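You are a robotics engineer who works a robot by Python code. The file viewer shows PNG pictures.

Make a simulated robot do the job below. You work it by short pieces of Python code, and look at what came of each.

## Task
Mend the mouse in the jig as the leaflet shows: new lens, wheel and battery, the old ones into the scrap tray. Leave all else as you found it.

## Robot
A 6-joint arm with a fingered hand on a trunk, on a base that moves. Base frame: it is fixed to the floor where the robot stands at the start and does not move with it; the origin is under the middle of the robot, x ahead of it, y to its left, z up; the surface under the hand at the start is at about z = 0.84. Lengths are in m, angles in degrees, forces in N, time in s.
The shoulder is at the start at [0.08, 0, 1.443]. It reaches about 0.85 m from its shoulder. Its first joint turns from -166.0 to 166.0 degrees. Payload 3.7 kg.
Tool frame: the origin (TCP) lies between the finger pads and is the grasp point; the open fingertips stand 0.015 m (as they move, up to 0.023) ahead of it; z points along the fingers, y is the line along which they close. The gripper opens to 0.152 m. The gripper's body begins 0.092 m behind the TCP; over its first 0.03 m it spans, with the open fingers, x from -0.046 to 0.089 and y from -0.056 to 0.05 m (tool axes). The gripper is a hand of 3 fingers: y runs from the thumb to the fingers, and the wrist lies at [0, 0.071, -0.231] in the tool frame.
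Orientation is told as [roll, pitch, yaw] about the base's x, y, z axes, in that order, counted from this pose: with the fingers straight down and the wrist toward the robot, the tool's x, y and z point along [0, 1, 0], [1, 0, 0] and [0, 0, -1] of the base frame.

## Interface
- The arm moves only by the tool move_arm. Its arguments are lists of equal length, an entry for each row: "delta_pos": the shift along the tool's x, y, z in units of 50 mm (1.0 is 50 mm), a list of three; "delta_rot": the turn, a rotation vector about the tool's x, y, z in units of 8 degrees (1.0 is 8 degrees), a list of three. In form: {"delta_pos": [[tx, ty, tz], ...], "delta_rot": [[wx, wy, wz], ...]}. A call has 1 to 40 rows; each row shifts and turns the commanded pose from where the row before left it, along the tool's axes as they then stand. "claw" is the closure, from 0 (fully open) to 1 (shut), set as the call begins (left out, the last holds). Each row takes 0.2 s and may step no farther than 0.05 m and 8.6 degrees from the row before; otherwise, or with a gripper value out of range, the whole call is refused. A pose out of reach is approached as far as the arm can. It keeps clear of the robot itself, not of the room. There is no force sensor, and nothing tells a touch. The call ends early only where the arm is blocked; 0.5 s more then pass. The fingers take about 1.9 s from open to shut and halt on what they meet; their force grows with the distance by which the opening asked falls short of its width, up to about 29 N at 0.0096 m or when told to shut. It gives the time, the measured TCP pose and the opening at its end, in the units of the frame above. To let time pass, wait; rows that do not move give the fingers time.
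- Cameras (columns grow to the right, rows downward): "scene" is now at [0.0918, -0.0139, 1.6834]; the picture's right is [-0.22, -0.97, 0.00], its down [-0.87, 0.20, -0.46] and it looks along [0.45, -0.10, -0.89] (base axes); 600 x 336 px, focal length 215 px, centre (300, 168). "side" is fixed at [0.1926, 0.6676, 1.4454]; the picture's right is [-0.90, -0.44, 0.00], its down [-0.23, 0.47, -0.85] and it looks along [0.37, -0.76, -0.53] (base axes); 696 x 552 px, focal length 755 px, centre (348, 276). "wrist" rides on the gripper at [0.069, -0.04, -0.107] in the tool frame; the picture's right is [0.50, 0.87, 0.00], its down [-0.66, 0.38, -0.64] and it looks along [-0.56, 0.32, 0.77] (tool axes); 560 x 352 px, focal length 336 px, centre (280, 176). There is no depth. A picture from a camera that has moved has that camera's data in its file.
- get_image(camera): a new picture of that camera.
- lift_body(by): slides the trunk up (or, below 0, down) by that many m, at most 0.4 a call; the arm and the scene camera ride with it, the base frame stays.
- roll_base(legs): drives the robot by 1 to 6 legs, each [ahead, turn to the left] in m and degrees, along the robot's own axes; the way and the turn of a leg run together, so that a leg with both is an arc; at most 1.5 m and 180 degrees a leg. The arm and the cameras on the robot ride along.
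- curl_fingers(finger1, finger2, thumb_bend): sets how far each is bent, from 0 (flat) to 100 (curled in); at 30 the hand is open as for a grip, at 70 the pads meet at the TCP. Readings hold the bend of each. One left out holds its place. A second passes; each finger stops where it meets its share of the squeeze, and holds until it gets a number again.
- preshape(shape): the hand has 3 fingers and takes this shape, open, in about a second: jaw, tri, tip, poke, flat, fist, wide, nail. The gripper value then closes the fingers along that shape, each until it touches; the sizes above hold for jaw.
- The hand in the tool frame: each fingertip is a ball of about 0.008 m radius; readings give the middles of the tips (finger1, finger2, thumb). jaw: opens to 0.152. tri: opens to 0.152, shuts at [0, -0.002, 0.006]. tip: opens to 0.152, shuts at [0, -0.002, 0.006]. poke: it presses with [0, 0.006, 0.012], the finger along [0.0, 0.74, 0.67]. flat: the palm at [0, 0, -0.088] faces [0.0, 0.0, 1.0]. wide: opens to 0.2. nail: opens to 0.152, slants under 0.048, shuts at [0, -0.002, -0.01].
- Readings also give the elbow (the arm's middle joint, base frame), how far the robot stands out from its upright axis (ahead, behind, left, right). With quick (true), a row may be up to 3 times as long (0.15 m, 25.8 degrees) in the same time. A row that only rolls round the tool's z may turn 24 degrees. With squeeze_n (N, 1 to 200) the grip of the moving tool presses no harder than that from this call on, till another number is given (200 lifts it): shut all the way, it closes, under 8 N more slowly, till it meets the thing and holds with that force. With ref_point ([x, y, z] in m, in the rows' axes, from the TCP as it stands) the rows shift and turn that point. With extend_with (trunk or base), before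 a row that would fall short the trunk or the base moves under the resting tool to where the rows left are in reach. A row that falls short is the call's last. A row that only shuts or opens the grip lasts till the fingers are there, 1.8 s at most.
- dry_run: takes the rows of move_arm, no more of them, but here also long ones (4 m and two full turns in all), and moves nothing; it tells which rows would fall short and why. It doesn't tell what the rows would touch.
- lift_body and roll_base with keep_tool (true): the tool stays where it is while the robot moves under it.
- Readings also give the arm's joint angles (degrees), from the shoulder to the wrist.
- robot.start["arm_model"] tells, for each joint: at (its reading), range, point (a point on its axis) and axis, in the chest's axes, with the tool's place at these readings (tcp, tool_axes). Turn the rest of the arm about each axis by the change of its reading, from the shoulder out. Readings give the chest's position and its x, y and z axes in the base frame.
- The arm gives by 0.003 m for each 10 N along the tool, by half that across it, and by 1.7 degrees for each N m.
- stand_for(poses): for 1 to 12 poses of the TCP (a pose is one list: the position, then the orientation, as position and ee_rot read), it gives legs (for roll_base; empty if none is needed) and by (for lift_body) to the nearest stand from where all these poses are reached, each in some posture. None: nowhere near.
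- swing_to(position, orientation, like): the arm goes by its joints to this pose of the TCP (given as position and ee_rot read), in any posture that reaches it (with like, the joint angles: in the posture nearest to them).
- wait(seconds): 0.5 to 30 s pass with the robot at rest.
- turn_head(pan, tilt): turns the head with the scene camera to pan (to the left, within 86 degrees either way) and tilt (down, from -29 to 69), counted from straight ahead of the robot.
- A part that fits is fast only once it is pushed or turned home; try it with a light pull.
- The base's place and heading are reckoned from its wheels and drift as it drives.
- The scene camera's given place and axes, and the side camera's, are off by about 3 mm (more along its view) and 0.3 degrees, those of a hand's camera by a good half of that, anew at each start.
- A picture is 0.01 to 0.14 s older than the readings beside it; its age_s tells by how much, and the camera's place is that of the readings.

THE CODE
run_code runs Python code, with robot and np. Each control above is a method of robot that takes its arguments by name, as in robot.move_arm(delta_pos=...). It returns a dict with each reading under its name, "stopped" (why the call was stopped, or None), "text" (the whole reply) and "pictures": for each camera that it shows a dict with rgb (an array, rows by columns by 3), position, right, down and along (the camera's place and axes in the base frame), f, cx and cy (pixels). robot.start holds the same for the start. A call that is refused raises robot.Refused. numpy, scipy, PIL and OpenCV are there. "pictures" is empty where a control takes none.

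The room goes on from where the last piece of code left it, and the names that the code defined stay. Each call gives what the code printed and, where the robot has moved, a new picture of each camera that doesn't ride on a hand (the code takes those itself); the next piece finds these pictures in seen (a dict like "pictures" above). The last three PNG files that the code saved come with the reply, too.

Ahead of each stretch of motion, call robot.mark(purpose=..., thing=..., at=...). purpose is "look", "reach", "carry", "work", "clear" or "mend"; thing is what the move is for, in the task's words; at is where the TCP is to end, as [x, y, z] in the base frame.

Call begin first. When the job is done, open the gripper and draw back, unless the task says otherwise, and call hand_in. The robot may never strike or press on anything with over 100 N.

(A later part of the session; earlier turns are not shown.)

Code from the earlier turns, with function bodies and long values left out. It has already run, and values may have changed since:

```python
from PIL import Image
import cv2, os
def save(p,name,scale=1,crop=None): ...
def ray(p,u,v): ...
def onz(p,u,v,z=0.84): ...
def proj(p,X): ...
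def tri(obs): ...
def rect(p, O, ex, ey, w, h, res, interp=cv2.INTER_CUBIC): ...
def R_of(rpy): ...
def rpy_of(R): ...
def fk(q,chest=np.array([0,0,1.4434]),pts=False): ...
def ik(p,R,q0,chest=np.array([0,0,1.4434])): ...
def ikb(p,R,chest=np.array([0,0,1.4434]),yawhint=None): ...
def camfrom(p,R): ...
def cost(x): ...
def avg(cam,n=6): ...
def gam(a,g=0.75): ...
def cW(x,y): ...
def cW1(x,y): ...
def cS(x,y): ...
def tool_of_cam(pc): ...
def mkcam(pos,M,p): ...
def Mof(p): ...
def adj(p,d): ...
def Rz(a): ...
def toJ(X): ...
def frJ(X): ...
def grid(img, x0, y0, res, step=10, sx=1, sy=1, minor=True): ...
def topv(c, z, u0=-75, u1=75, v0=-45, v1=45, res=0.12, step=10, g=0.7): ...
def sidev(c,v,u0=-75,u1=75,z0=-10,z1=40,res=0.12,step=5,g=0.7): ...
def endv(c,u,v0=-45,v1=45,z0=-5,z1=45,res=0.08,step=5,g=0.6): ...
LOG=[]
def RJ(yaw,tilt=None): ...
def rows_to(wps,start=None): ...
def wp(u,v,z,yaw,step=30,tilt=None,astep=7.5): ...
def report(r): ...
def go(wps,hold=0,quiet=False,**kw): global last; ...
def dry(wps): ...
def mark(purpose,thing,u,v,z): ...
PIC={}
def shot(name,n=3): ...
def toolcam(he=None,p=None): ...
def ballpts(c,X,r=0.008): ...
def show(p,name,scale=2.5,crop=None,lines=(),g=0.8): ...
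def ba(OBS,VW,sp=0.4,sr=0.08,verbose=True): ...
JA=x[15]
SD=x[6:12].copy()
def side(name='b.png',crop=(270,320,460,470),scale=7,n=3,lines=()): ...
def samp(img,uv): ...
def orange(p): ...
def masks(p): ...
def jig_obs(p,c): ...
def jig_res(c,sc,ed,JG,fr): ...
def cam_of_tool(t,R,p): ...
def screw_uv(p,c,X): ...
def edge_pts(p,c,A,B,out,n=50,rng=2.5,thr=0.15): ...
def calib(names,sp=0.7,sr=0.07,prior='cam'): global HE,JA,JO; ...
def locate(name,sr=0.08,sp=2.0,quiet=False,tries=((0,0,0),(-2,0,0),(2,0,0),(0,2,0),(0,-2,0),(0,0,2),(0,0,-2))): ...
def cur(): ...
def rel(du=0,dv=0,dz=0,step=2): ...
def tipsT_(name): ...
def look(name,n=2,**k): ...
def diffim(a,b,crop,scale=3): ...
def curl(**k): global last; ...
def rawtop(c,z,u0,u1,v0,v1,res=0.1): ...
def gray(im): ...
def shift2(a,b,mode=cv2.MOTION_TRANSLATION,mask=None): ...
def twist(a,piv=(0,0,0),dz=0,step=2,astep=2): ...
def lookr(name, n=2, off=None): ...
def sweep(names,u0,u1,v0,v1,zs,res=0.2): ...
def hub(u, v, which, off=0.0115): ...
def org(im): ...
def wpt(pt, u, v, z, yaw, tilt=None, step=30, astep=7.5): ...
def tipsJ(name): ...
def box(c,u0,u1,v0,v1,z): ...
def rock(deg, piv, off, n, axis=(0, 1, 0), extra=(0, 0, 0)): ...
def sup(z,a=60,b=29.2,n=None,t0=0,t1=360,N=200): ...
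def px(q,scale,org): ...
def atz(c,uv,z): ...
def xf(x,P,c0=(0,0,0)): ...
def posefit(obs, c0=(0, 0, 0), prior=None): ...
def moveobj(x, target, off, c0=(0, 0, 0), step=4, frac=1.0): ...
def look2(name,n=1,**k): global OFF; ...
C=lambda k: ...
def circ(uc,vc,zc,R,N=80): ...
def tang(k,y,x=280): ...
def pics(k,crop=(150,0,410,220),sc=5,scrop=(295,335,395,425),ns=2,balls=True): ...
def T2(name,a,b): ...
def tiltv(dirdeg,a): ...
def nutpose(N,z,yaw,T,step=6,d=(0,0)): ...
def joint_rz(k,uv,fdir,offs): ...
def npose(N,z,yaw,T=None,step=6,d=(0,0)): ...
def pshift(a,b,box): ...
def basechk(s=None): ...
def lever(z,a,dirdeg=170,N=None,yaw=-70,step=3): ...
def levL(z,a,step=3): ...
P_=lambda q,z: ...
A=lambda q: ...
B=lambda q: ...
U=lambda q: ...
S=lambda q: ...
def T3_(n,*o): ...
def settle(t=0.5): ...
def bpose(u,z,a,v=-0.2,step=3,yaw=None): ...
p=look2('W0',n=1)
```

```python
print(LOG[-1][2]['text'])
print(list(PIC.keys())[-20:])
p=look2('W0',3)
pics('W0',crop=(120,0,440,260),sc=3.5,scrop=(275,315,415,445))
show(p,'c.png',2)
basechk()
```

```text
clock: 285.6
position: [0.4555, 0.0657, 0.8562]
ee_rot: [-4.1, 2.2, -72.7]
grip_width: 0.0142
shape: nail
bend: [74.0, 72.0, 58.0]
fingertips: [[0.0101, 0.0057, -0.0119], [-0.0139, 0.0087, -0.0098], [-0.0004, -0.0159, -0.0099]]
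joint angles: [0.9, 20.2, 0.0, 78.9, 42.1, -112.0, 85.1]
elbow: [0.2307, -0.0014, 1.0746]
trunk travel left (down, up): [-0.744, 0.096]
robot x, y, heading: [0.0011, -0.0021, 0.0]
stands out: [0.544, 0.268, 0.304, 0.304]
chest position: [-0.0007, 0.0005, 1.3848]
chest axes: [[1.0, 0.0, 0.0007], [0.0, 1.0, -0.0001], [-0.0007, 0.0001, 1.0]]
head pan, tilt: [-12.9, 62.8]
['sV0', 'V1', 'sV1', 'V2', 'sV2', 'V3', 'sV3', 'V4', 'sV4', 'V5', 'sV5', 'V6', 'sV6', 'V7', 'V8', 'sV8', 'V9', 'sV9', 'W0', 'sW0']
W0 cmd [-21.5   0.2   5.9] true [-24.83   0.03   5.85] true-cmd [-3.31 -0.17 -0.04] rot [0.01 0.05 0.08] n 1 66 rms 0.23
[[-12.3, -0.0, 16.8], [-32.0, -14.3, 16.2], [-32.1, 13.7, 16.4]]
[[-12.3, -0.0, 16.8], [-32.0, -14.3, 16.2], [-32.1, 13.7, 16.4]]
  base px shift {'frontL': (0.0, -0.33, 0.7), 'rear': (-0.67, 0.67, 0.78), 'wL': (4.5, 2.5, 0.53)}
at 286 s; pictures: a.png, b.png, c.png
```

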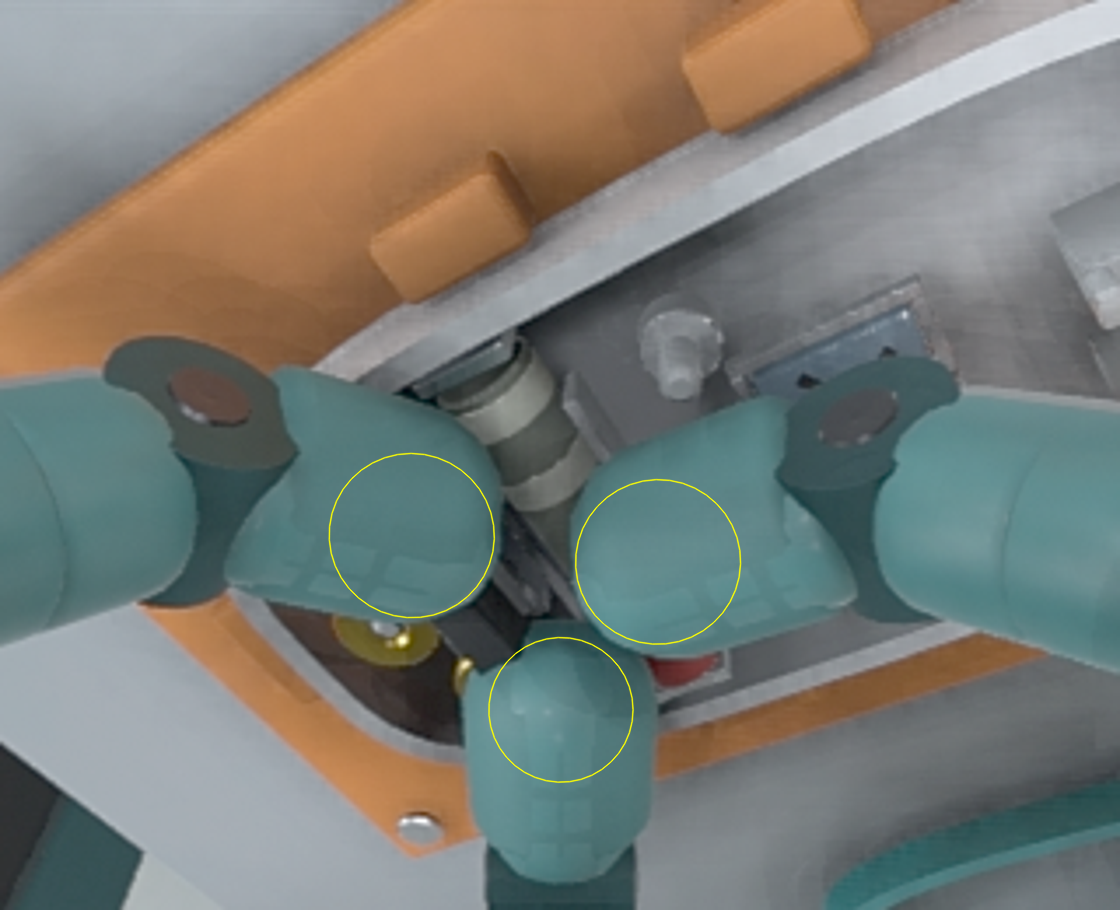

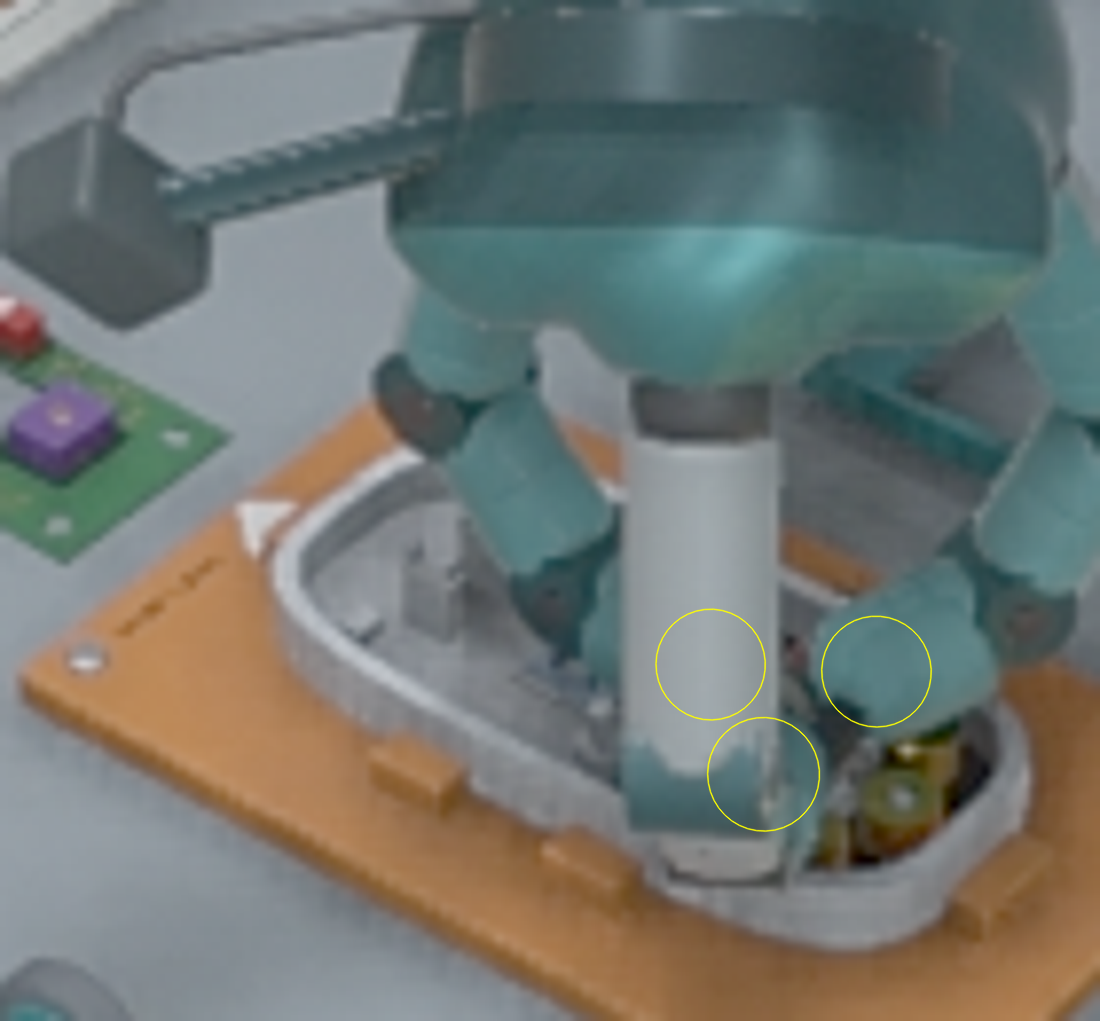

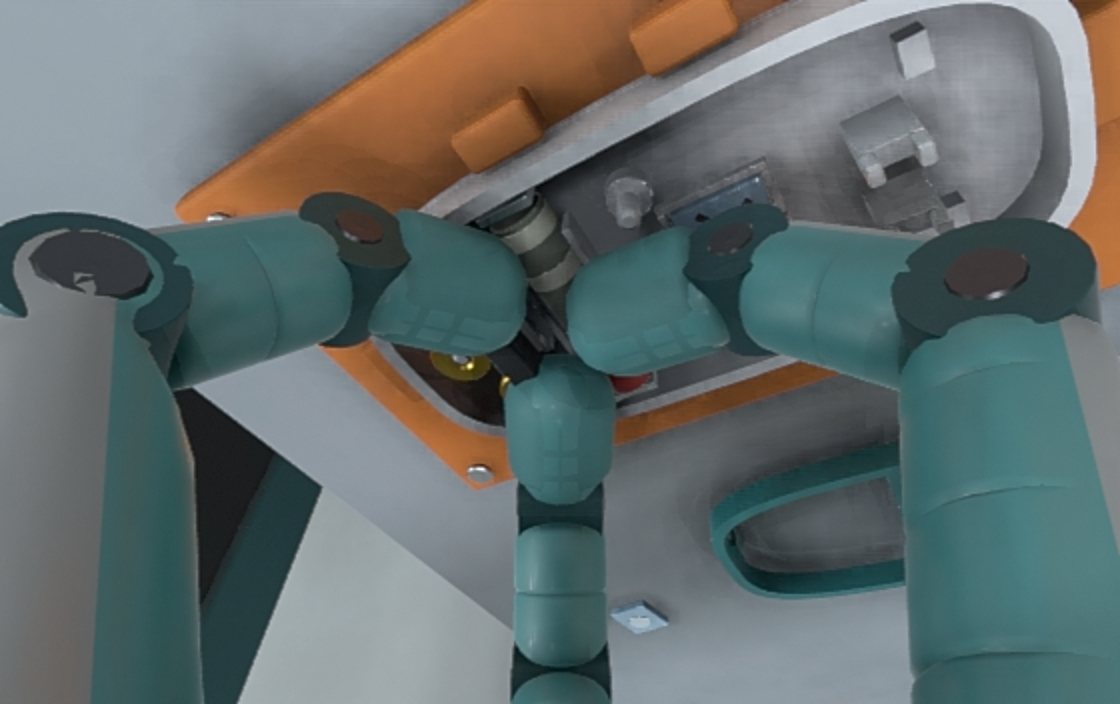

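```python
mark('work','old battery',-22,0,9)
r=go([rel(-0.6,0,3.0,step=0.75)],hold=2)
p=look2('W1',3)
pics('W1',crop=(120,0,440,260),sc=3.5,scrop=(275,315,415,445))
basechk()
```

```text
t 287.1 stop None | cmdJ [-22.1   0.2   8.9] measJ [-21.3   0.4   9.2] rot err [-0.   0.1  0.1] 
  grip 0.0138 nail bend [74.0, 72.0, 58.0] tip r [11.6 15.1 15.9] tip z [-11.9 -10.2  -9.9] 
  q [0.9, 20.2, 0.0, 79.4, 42.2, -112.4, 85.3] chest [0.0004, -0.0001, 1.385]
W1 cmd [-22.1   0.2   8.9] true [-23.41  -0.06   8.17] true-cmd [-1.28 -0.26 -0.72] rot [0.03 0.03 0.08] n 1 67 rms 0.31
[[-10.9, -0.1, 19.1], [-30.0, -13.2, 18.9], [-30.7, 13.6, 18.7]]
[[-10.9, -0.1, 19.1], [-30.0, -13.2, 18.9], [-30.7, 13.6, 18.7]]
  base px shift {'frontL': (0.0, -0.33, 0.71), 'rear': (-0.83, 0.67, 0.78), 'wL': (3.5, 1.33, 0.57)}
at 287 s; pictures: scene, side, a.png, b.png
```

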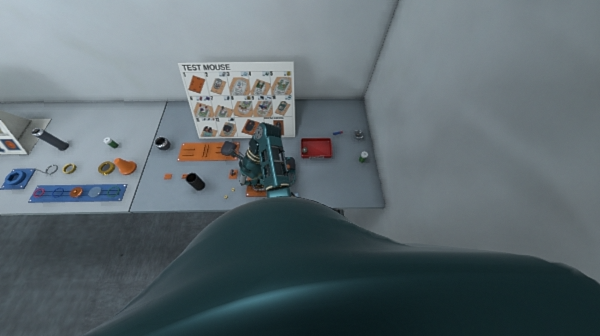

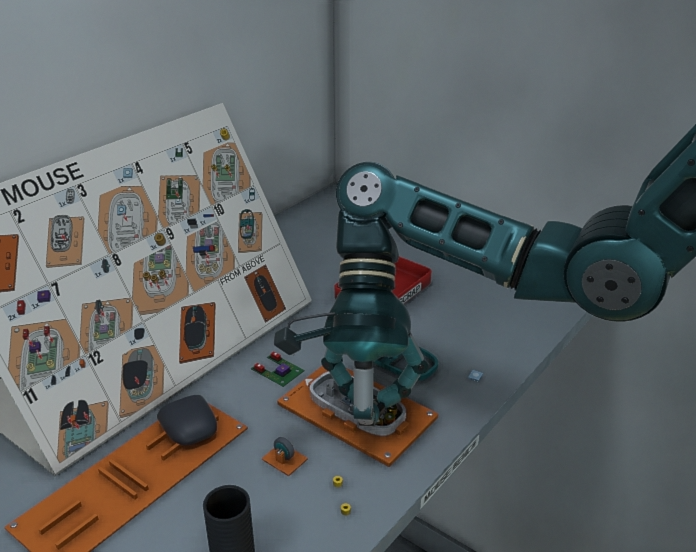

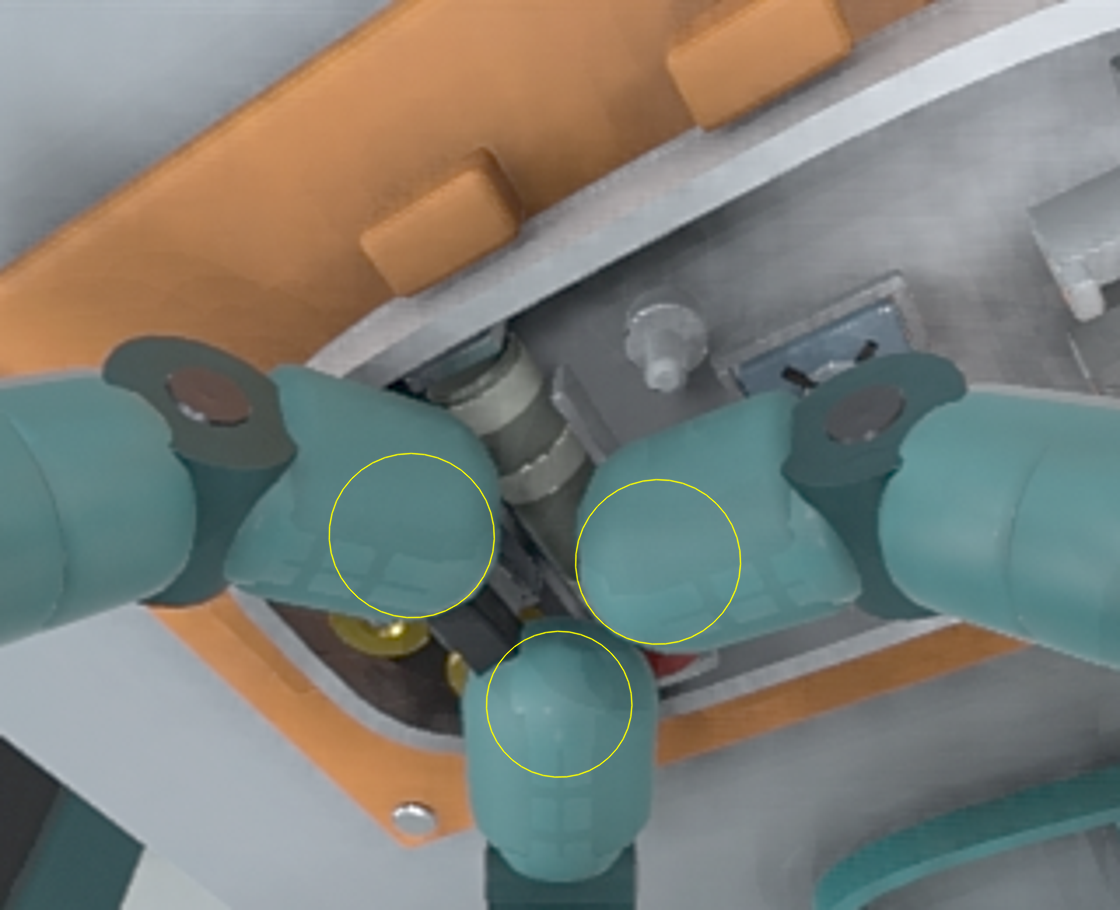

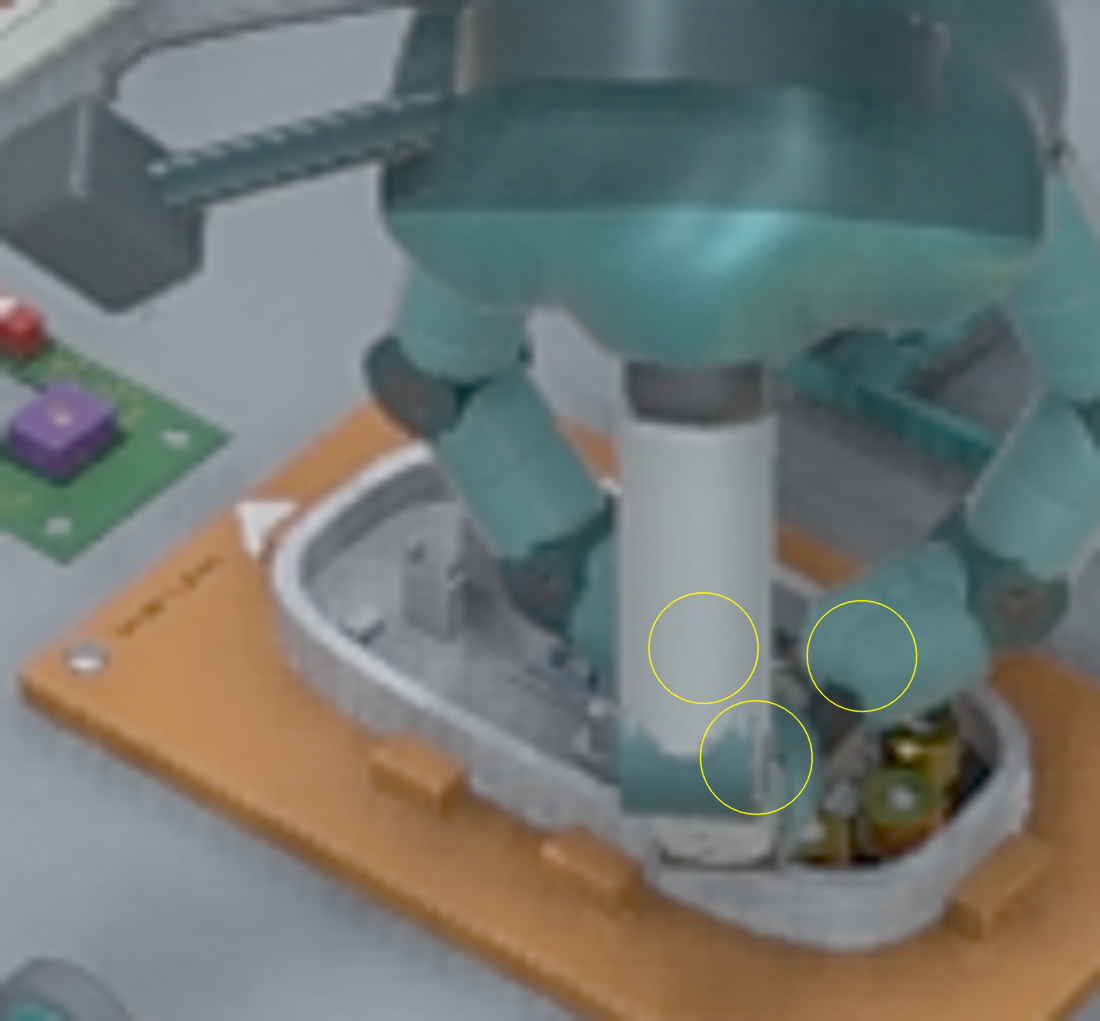

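```python
mark('carry','old battery',-22,0,18)
r=go([rel(0,0,3.0,step=1.0),rel(0,0,9.0,step=2.0)],hold=1)
p=look2('W2',3)
pics('W2',crop=(120,0,440,260),sc=3.5,scrop=(275,315,415,445))
basechk()
```

```text
t 288.6 stop None | cmdJ [-22.1   0.2  17.9] measJ [-22.7  -0.6  17.9] rot err [-0.   0.1  0.1] 
  grip 0.0139 nail bend [74.0, 72.0, 58.0] tip r [11.6 15.1 15.9] tip z [-11.9 -10.2  -9.9] 
  q [0.9, 20.2, 0.0, 81.4, 42.8, -113.8, 86.8] chest [0.0005, -0.0001, 1.385]
W2 cmd [-22.1   0.2  17.9] true [-24.27  -0.06  16.88] true-cmd [-2.15 -0.26 -1.01] rot [-0.01  0.05  0.05] n 1 60 rms 0.37
[[-11.8, -0.1, 27.8], [-30.9, -13.2, 27.6], [-31.5, 13.7, 27.4]]
[[-11.8, -0.1, 27.8], [-30.9, -13.2, 27.6], [-31.5, 13.7, 27.4]]
  base px shift {'frontL': (0.17, -0.17, 0.7), 'rear': (-0.17, 0.83, 0.75), 'wL': (0.5, 0.83, 0.68)}
at 289 s; pictures: scene, side, a.png, b.png
```

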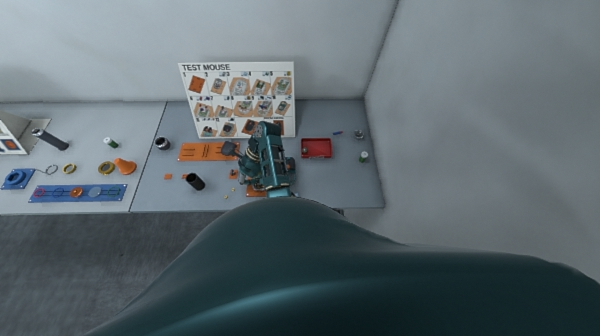

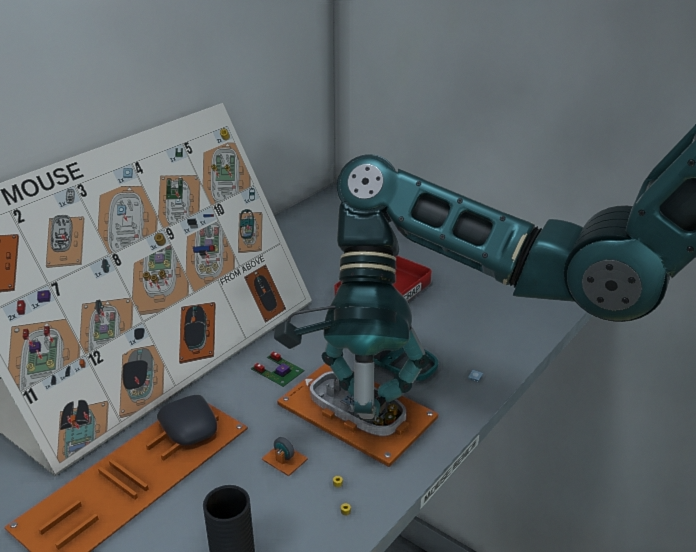

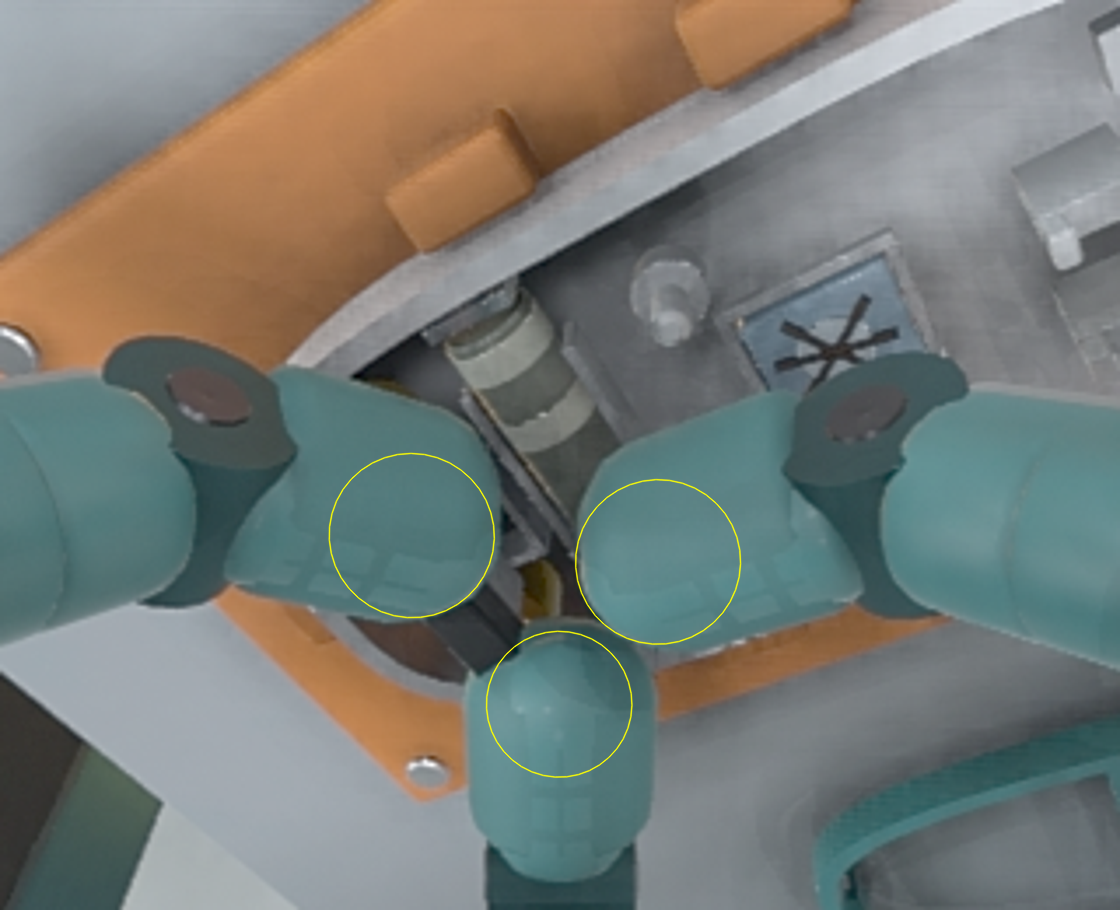

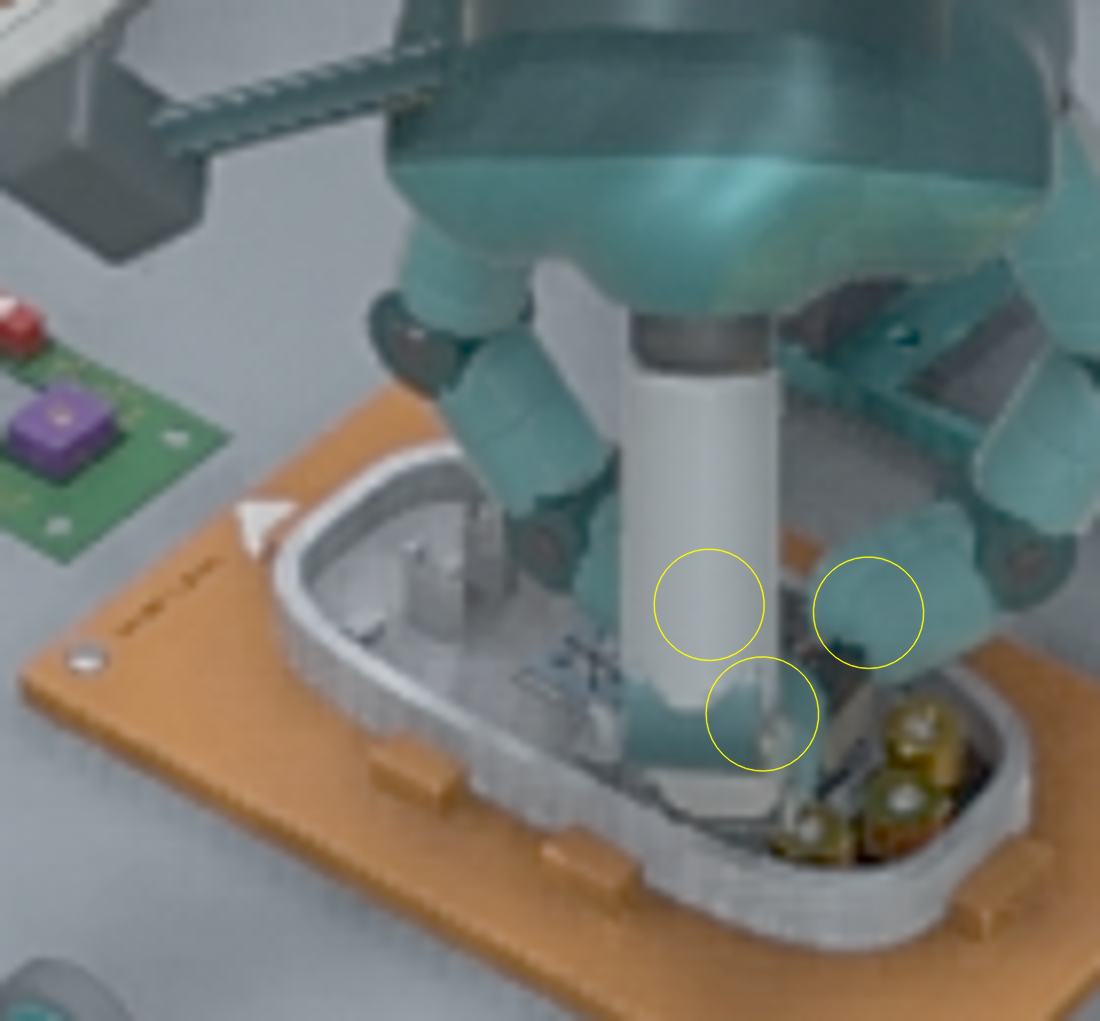

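```python
s=adj(avg('side',8),SD);PIC['sW2']=s
def box(c,u0,u1,v0,v1,z0,z1,col):
    P=lambda u,v,z:frJ([u,v,z])
    L=[(proj(c,np.array([P(u0,v0,z),P(u1,v0,z),P(u1,v1,z),P(u0,v1,z),P(u0,v0,z)])),col) for z in (z0,z1)]
    L+=[(proj(c,np.array([P(u,v,z0),P(u,v,z1)])),col) for u in (u0,u1) for v in (v0,v1)]
    return L
a=show(s,None,16,(360,385,410,435),(),0.5)
b=show(PIC['sU6'],None,16,(360,385,410,435),(),0.5)
Image.fromarray(np.hstack([a,b])).save('a.png')
p=avg('wrist',8);PIC['W2']['rgb']=p['rgb']
ims=[show(PIC[k],None,7,(225,125,305,215),(),0.45) for k in ('W0','W1','W2')]
Image.fromarray(np.hstack(ims)).save('b.png')
show(PIC['V0'],'c.png',2.2,None,(),0.55)
for k in ['V0','V1','V2','V3','V4','V5','V6','V7','V8','V9','W0','W1','W2']:
    p=PIC[k];r=p['read']
    print(k,r['clock'],'cmd',toJ(p['cmd'][0]).round(1),'true',toJ(p['tool'][0]).round(1),'pitch',np.degrees(np.arcsin((Rz(JA).T@p['tool'][1][:,2])[0])).round(1),r['shape'],r['grip_width'],r['bend'],tipsJ(k).round(1).tolist())
```

```text
V0 265.6 cmd [-20.5  -0.3  25.5] true [-21.8  -0.8  25.4] pitch 0.1 nail 0.0224 [70.0, 70.0, 56.0] [[-2.2, -1.9, 35.5], [-32.0, -17.4, 34.4], [-32.1, 16.4, 35.3]]
V1 267.1 cmd [-20.9  -0.2   8.5] true [-23.4  -0.2   7.8] pitch 0.0 nail 0.0286 [68.0, 68.0, 54.0] [[0.1, -1.0, 18.0], [-34.9, -20.8, 17.4], [-34.0, 18.7, 17.8]]
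V2 269.0 cmd [-20.2   0.1   7.5] true [-22.4  -0.2   7.1] pitch 0.1 nail 0.0132 [75.0, 71.0, 58.0] [[-13.4, -0.6, 17.1], [-31.1, -15.4, 16.5], [-29.9, 14.0, 18.0]]
V3 270.1 cmd [-20.2   0.1   7.5] true [-22.2   0.3   9.3] pitch 0.1 nail 0.0001 [75.0, 74.0, 88.0] [[-16.5, 0.5, 17.9], [-27.3, -8.6, 18.0], [-26.6, 7.2, 18.0]]
V4 272.5 cmd [-21.5  -0.2   6. ] true [-23.8  -0.5   5.6] pitch -10.0 nail 0.0253 [70.0, 69.0, 55.0] [[-1.5, -0.4, 11.9], [-32.4, -19.0, 17.5], [-32.2, 17.7, 17.7]]
V5 275.8 cmd [-20.9   0.1   5.6] true [-24.4  -0.5   5.9] pitch -7.5 nail 0.0152 [73.0, 72.0, 58.0] [[-8.5, -0.5, 16.0], [-31.0, -14.2, 16.6], [-32.0, 13.8, 17.6]]
V6 276.8 cmd [-18.9   0.4   5.2] true [-24.4   0.    5.8] pitch -7.5 nail 0.0153 [73.0, 72.0, 58.0] [[-8.5, 0.1, 15.9], [-31.0, -13.6, 16.5], [-32.0, 14.3, 17.5]]
V7 278.4 cmd [-20.    0.    8.5] true [-22.2  -0.    8.8] pitch -0.5 nail 0.0248 [70.0, 69.0, 55.0] [[-2.0, -0.3, 18.3], [-33.0, -17.4, 18.9], [-33.0, 18.2, 19.0]]
V8 280.4 cmd [-20.    0.    8.5] true [-22.1  -0.1   8.7] pitch -0.5 nail 0.0072 [77.0, 73.0, 59.0] [[-17.7, -0.8, 20.8], [-28.3, -11.3, 19.1], [-28.5, 11.4, 19.6]]
V9 284.4 cmd [-21.6   0.2   5.5] true [-25.    0.2   5.2] pitch -7.5 nail 0.0152 [72.0, 72.0, 58.0] [[-7.4, -0.6, 12.5], [-31.5, -14.1, 16.0], [-31.7, 13.9, 16.1]]
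W0 285.6 cmd [-21.5   0.2   5.9] true [-24.8   0.    5.9] pitch -4.5 nail 0.0142 [74.0, 72.0, 58.0] [[-12.3, -0.0, 16.8], [-32.0, -14.3, 16.2], [-32.1, 13.7, 16.4]]
W1 287.1 cmd [-22.1   0.2   8.9] true [-23.4  -0.1   8.2] pitch -4.5 nail 0.0138 [74.0, 72.0, 58.0] [[-10.9, -0.1, 19.1], [-30.0, -13.2, 18.9], [-30.7, 13.6, 18.7]]
W2 288.6 cmd [-22.1   0.2  17.9] true [-24.3  -0.1  16.9] pitch -4.6 nail 0.0139 [74.0, 72.0, 58.0] [[-11.8, -0.1, 27.8], [-30.9, -13.2, 27.6], [-31.5, 13.7, 27.4]]
at 289 s; pictures: a.png, b.png, c.png
```

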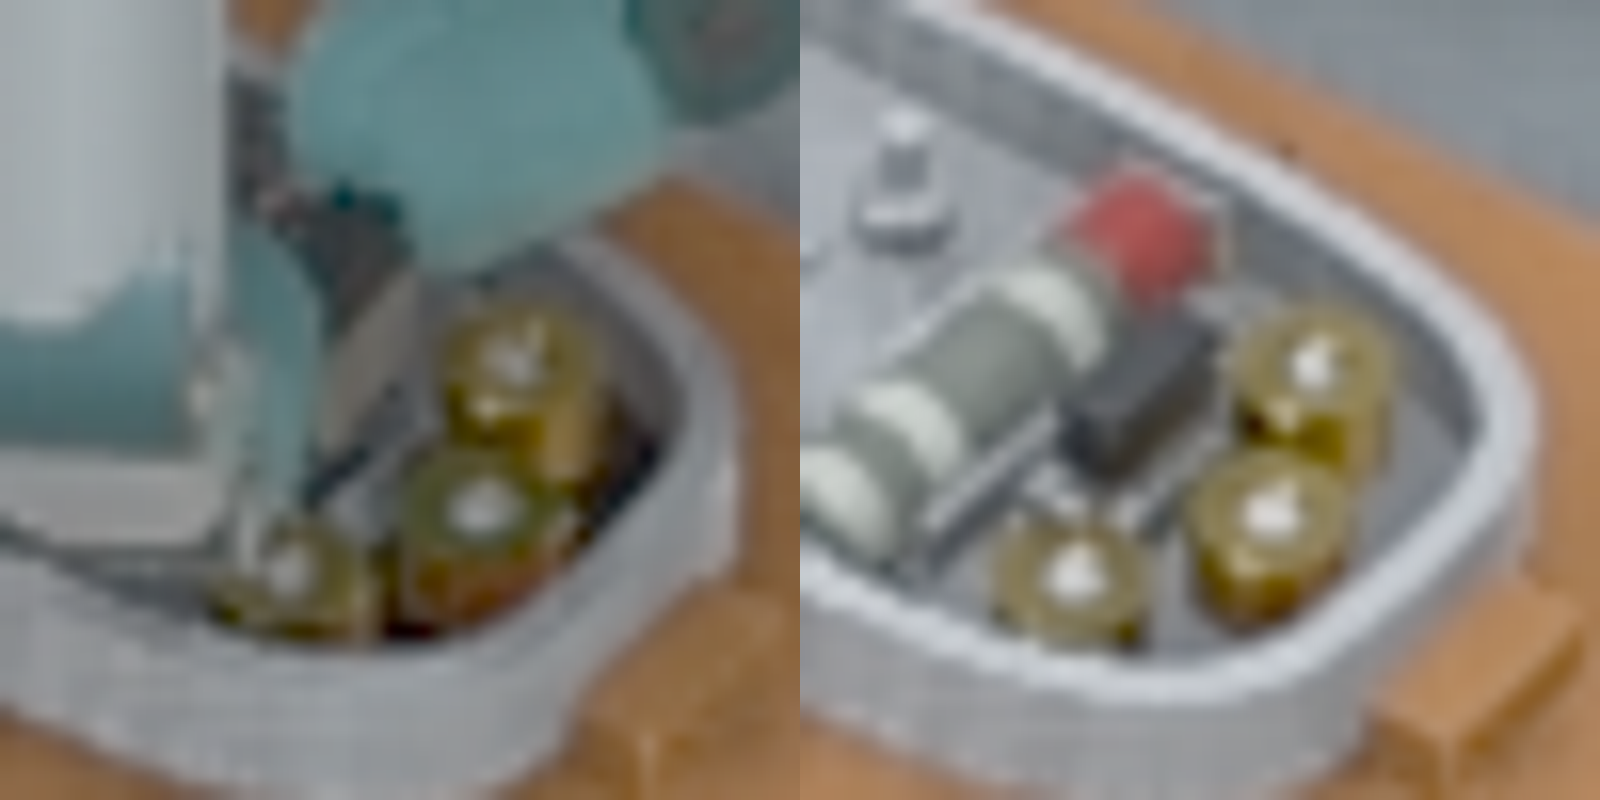

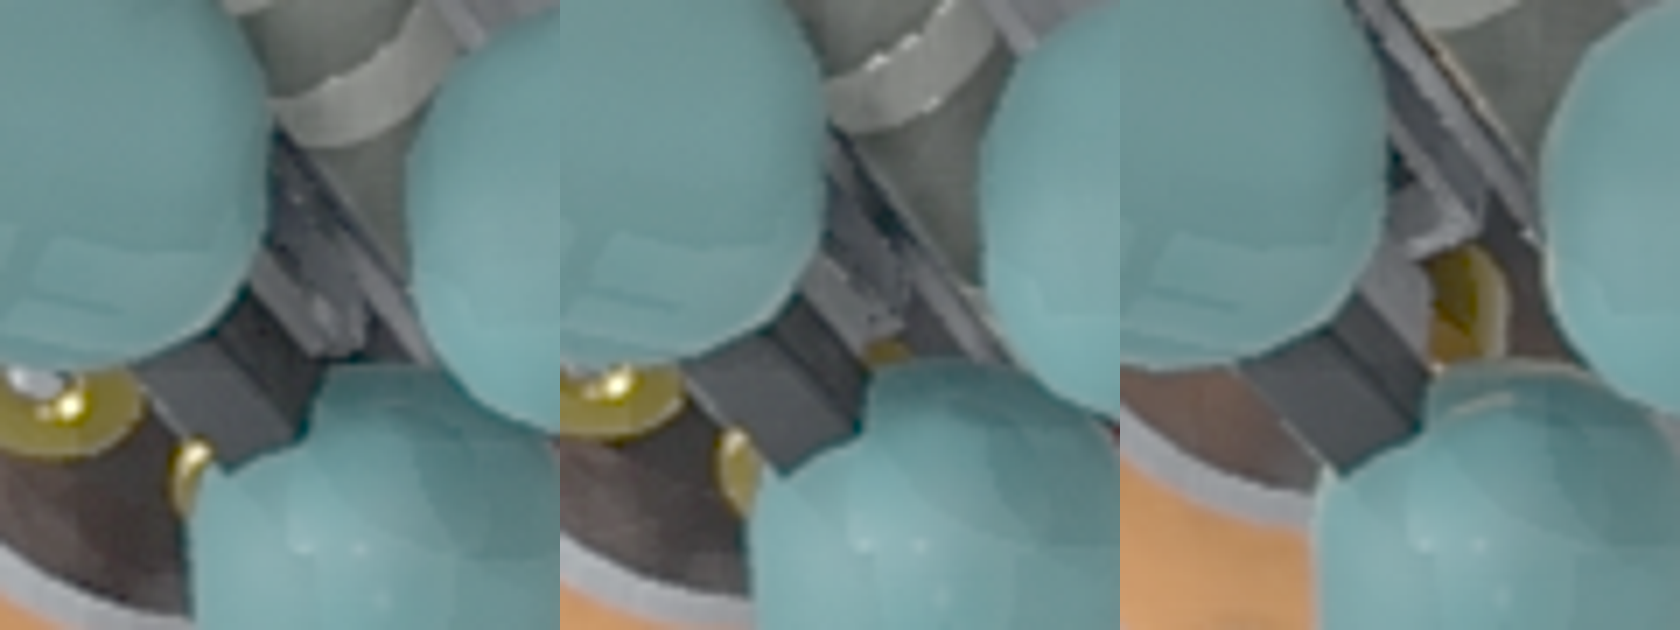

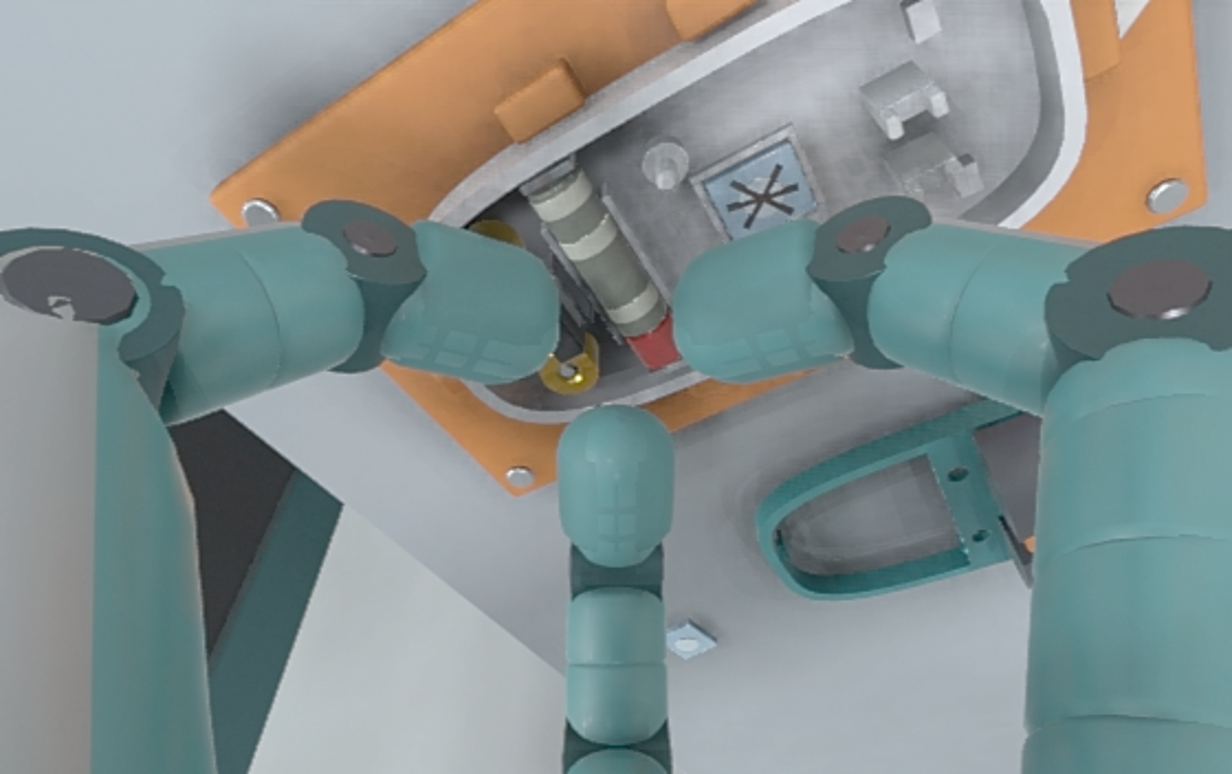

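```python
def crop_at(c,X,h=30):
    q=proj(c,frJ(X));return (int(q[0]-h),int(q[1]-h),int(q[0]+h),int(q[1]+h))
ks=['M4','O1','U1','U4','V1','V4','V7','V9']
ims=[]
for k in ks:
    c=C(k);cr=crop_at(c,(-36,0,10),32)
    im=show(PIC[k],None,6.5,cr,(),0.42)
    cv2.putText(im,k,(5,20),0,0.7,(255,255,0),2);ims.append(im)
Image.fromarray(np.vstack([np.hstack(ims[:4]),np.hstack(ims[4:])])).save('a.png')
ims=[]
for k in ks:
    c=C(k);cr=crop_at(c,(-36,0,10),32)
    im=show(PIC[k],None,6.5,cr,box(c,-39,-33,-6.6,6.6,10,15.5,(255,255,0)),0.42)
    cv2.putText(im,k,(5,20),0,0.7,(255,255,0),2);ims.append(im)
Image.fromarray(np.vstack([np.hstack(ims[:4]),np.hstack(ims[4:])])).save('b.png')
print([k for k in PIC if k[0]!='s'])
```

```text
['A1', 'A2', 'A3', 'A4', 'B0', 'B1', 'B2', 'W', 'W1', 'B3', 'B4', 'B5', 'C0', 'C1', 'C2', 'C3', 'D0', 'D1', 'D2', 'D3', 'D4', 'E0', 'E1', 'E2', 'E3', 'F0', 'F1', 'F2', 'F3', 'G0', 'G1', 'G2', 'G3', 'G4', 'H0', 'H1', 'H2', 'H3', 'I0', 'I1', 'I2', 'I3', 'I4', 'I5', 'I6', 'I7', 'I8', 'J0', 'J1', 'J2', 'J3', 'J4', 'J5', 'J6', 'J7', 'J8', 'K0', 'K1', 'K2', 'K3', 'K4', 'K5', 'K6', 'K7', 'K8', 'K9', 'L0', 'L1', 'L2', 'L3', 'L4', 'L5', 'L6', 'L7', 'M0', 'M1', 'M2', 'M3', 'M4', 'M5', 'N0', 'N1', 'N2', 'N3', 'N4', 'N5', 'N6', 'N7', 'N8', 'N9', 'O0', 'O1', 'O2', 'O3', 'P0', 'P1', 'Q0', 'Q1', 'Q2', 'Q3', 'Q4', 'Q5', 'Q6', 'Q7', 'Q8', 'R0', 'R1', 'R2', 'R3', 'R4', 'R5', 'R6', 'R7', 'R8', 'R9', 'S0', 'S1', 'S2', 'S3', 'S4', 'S5', 'S6', 'S7', 'S8', 'S9', 'cS9', 'T0', 'T1', 'T2', 'T3', 'T4', 'T5', 'T6', 'T7', 'U0', 'U1', 'U2', 'U3', 'U4', 'U5', 'U6', 'U7', 'V0', 'V1', 'V2', 'V3', 'V4', 'V5', 'V6', 'V7', 'V8', 'V9', 'W0', 'W2']
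at 289 s; pictures: a.png, b.png
```

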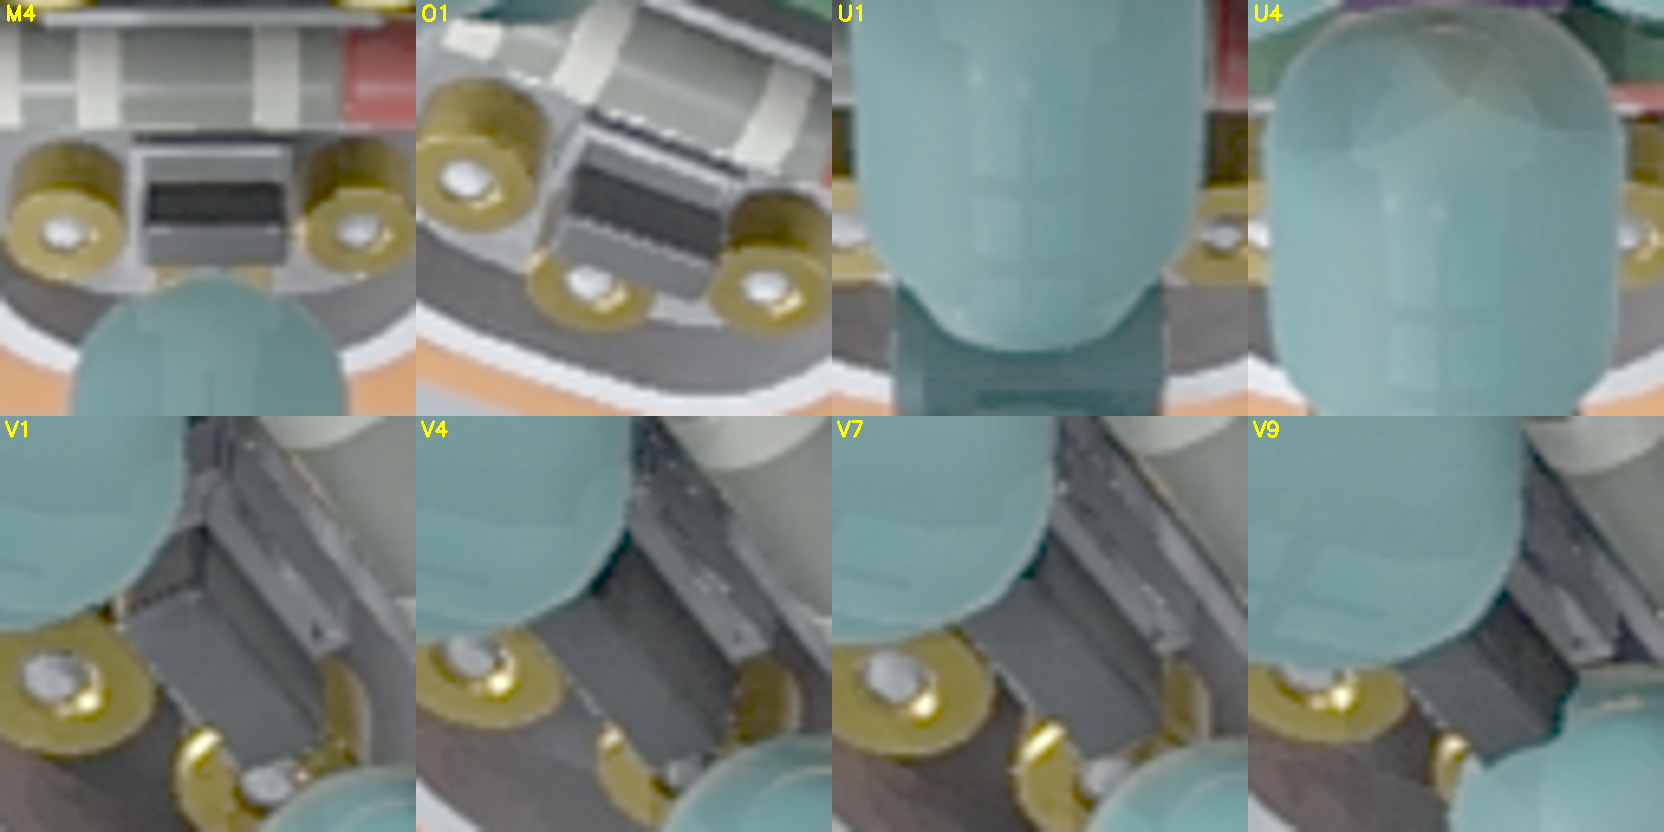

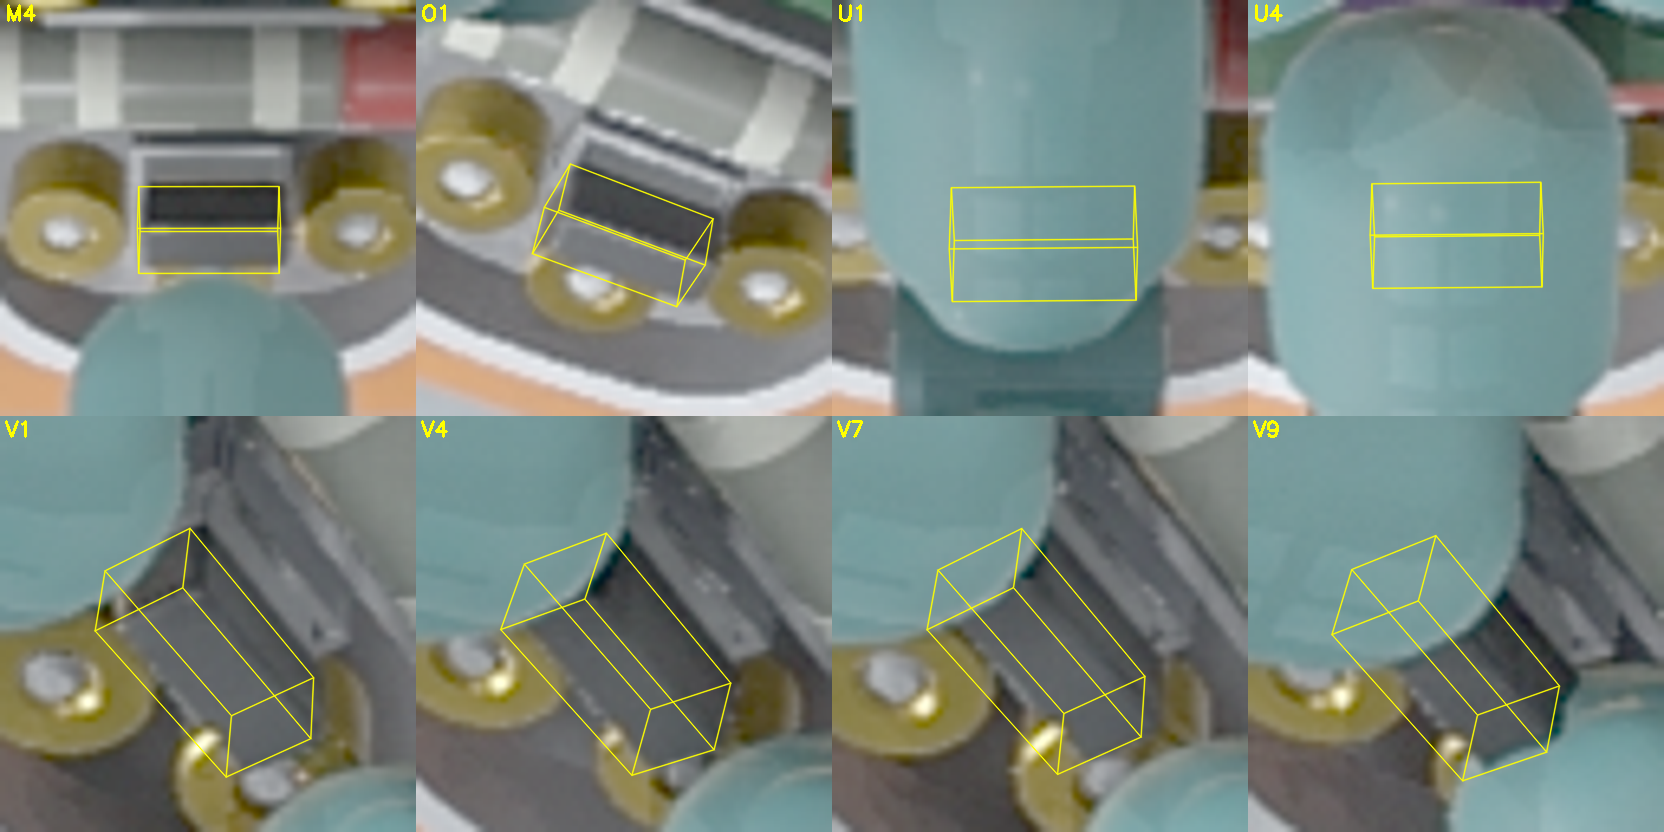

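```python
def atv(c,uv,v):
    o,d=ray(c,uv[0],uv[1]);oJ=toJ(o);dJ=d@Rz(JA);t=(v-oJ[1])/dJ[1];return oJ+t*dJ
def atu(c,uv,u):
    o,d=ray(c,uv[0],uv[1]);oJ=toJ(o);dJ=d@Rz(JA);t=(u-oJ[0])/dJ[0];return oJ+t*dJ
org=lambda k:crop_at(C(k),(-36,0,10),32)[:2]
def T(obs): 
    X,res=tri([(C(k),*px(q,6.5,org(k))) for k,q in obs]);return toJ(X).round(1),[r.tolist() for r in res]
print('top FL',T([('M4',(147,226)),('O1',(571-416,212)),('V1',(200,590-416))]))
print('top RL',T([('M4',(147,265)),('O1',(551-416,252)),('V1',(122,628-416))]))
print('top FR',T([('M4',(286,226)),('O1',(718-416,258)),('V1',(325,738-416))]))
print('low FL',T([('M4',(147,184)),('O1',(577-416,166)),('V1',(205,527-416))]))
print('low FR',T([('M4',(286,184)),('O1',(724-416,212)),('V1',(325,668-416))]))
print('slot FL',T([('M4',(131,145)),('O1',(590-416,115)),('V1',(215,478-416))]))
print('slot FR',T([('M4',(292,145)),('O1',(745-416,175)),('V1',(348,637-416))]))
s=PIC['sW2']
for q,v in [((415,272),-6.3),((417,352),-6.3),((325,450),5.7),((328,360),5.7)]:
    print(atv(s,px(q,16,(360,385)),v).round(1))
s0=PIC['sU6']
for q,v in [((1222-800,310),-7),((1222-800,375),-7),((1110-800,425),6.3),((1110-800,480),6.3)]:
    print('seated',atv(s0,px(q,16,(360,385)),v).round(1))
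for q in [(1312,365),(1275,515),(1075,575)]: print('weight peg',atz(s0,px((q[0]-800,q[1]),16,(360,385)),10.2).round(1))
for q in [(515,360),(480,510),(288,572)]: print('weight peg now',atz(s,px(q,16,(360,385)),10.2).round(1))
ims=[show(PIC[k],None,11,(235,130,290,205),(),0.42) for k in ('W0','W1','W2')]
Image.fromarray(np.hstack(ims)).save('a.png')
```

```text
top FL (array([-32.5,   5.8,  15.6]), [[-0.1, -0.2], [-0.1, -0.3], [-0.1, 0.7]])
top RL (array([-37.8,   5.7,  15.5]), [[0.2, -0.1], [-0.5, -0.5], [0.1, 0.8]])
top FR (array([-32.4,  -7.2,  15.3]), [[0.2, -0.6], [-0.5, 0.5], [0.1, 0.1]])
low FL (array([-32.5,   6. ,  10.1]), [[-0.4, -0.1], [0.3, -0.4], [-0.3, 0.9]])
low FR (array([-32.7,  -7.2,   9.3]), [[-0.1, -0.8], [-0.3, 0.2], [-0.2, 1.0]])
slot FL (array([-31.1,   6.9,   6.2]), [[0.8, -0.1], [-1.0, 0.5], [0.6, -0.8]])
slot FR (array([-31.5,  -8.1,   5.5]), [[0.2, -0.4], [-0.5, 0.4], [0.1, -0.0]])
[-36.6  -6.3  22. ]
[-37.   -6.3  14.8]
[-37.6   5.7  14.4]
[-37.6   5.7  22.7]
seated [-36.9  -7.   18.1]
seated [-37.1  -7.   12.1]
seated [-36.7   6.3  16.6]
seated [-36.9   6.3  11.5]
weight peg [-40.3 -13.7  10.2]
weight peg [-47.3   0.8  10.2]
weight peg [-39.8  14.5  10.2]
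weight peg now [-40.2 -14.2  10.2]
weight peg now [-47.3   0.2  10.2]
weight peg now [-40.3  13.7  10.2]
at 289 s; pictures: a.png
```

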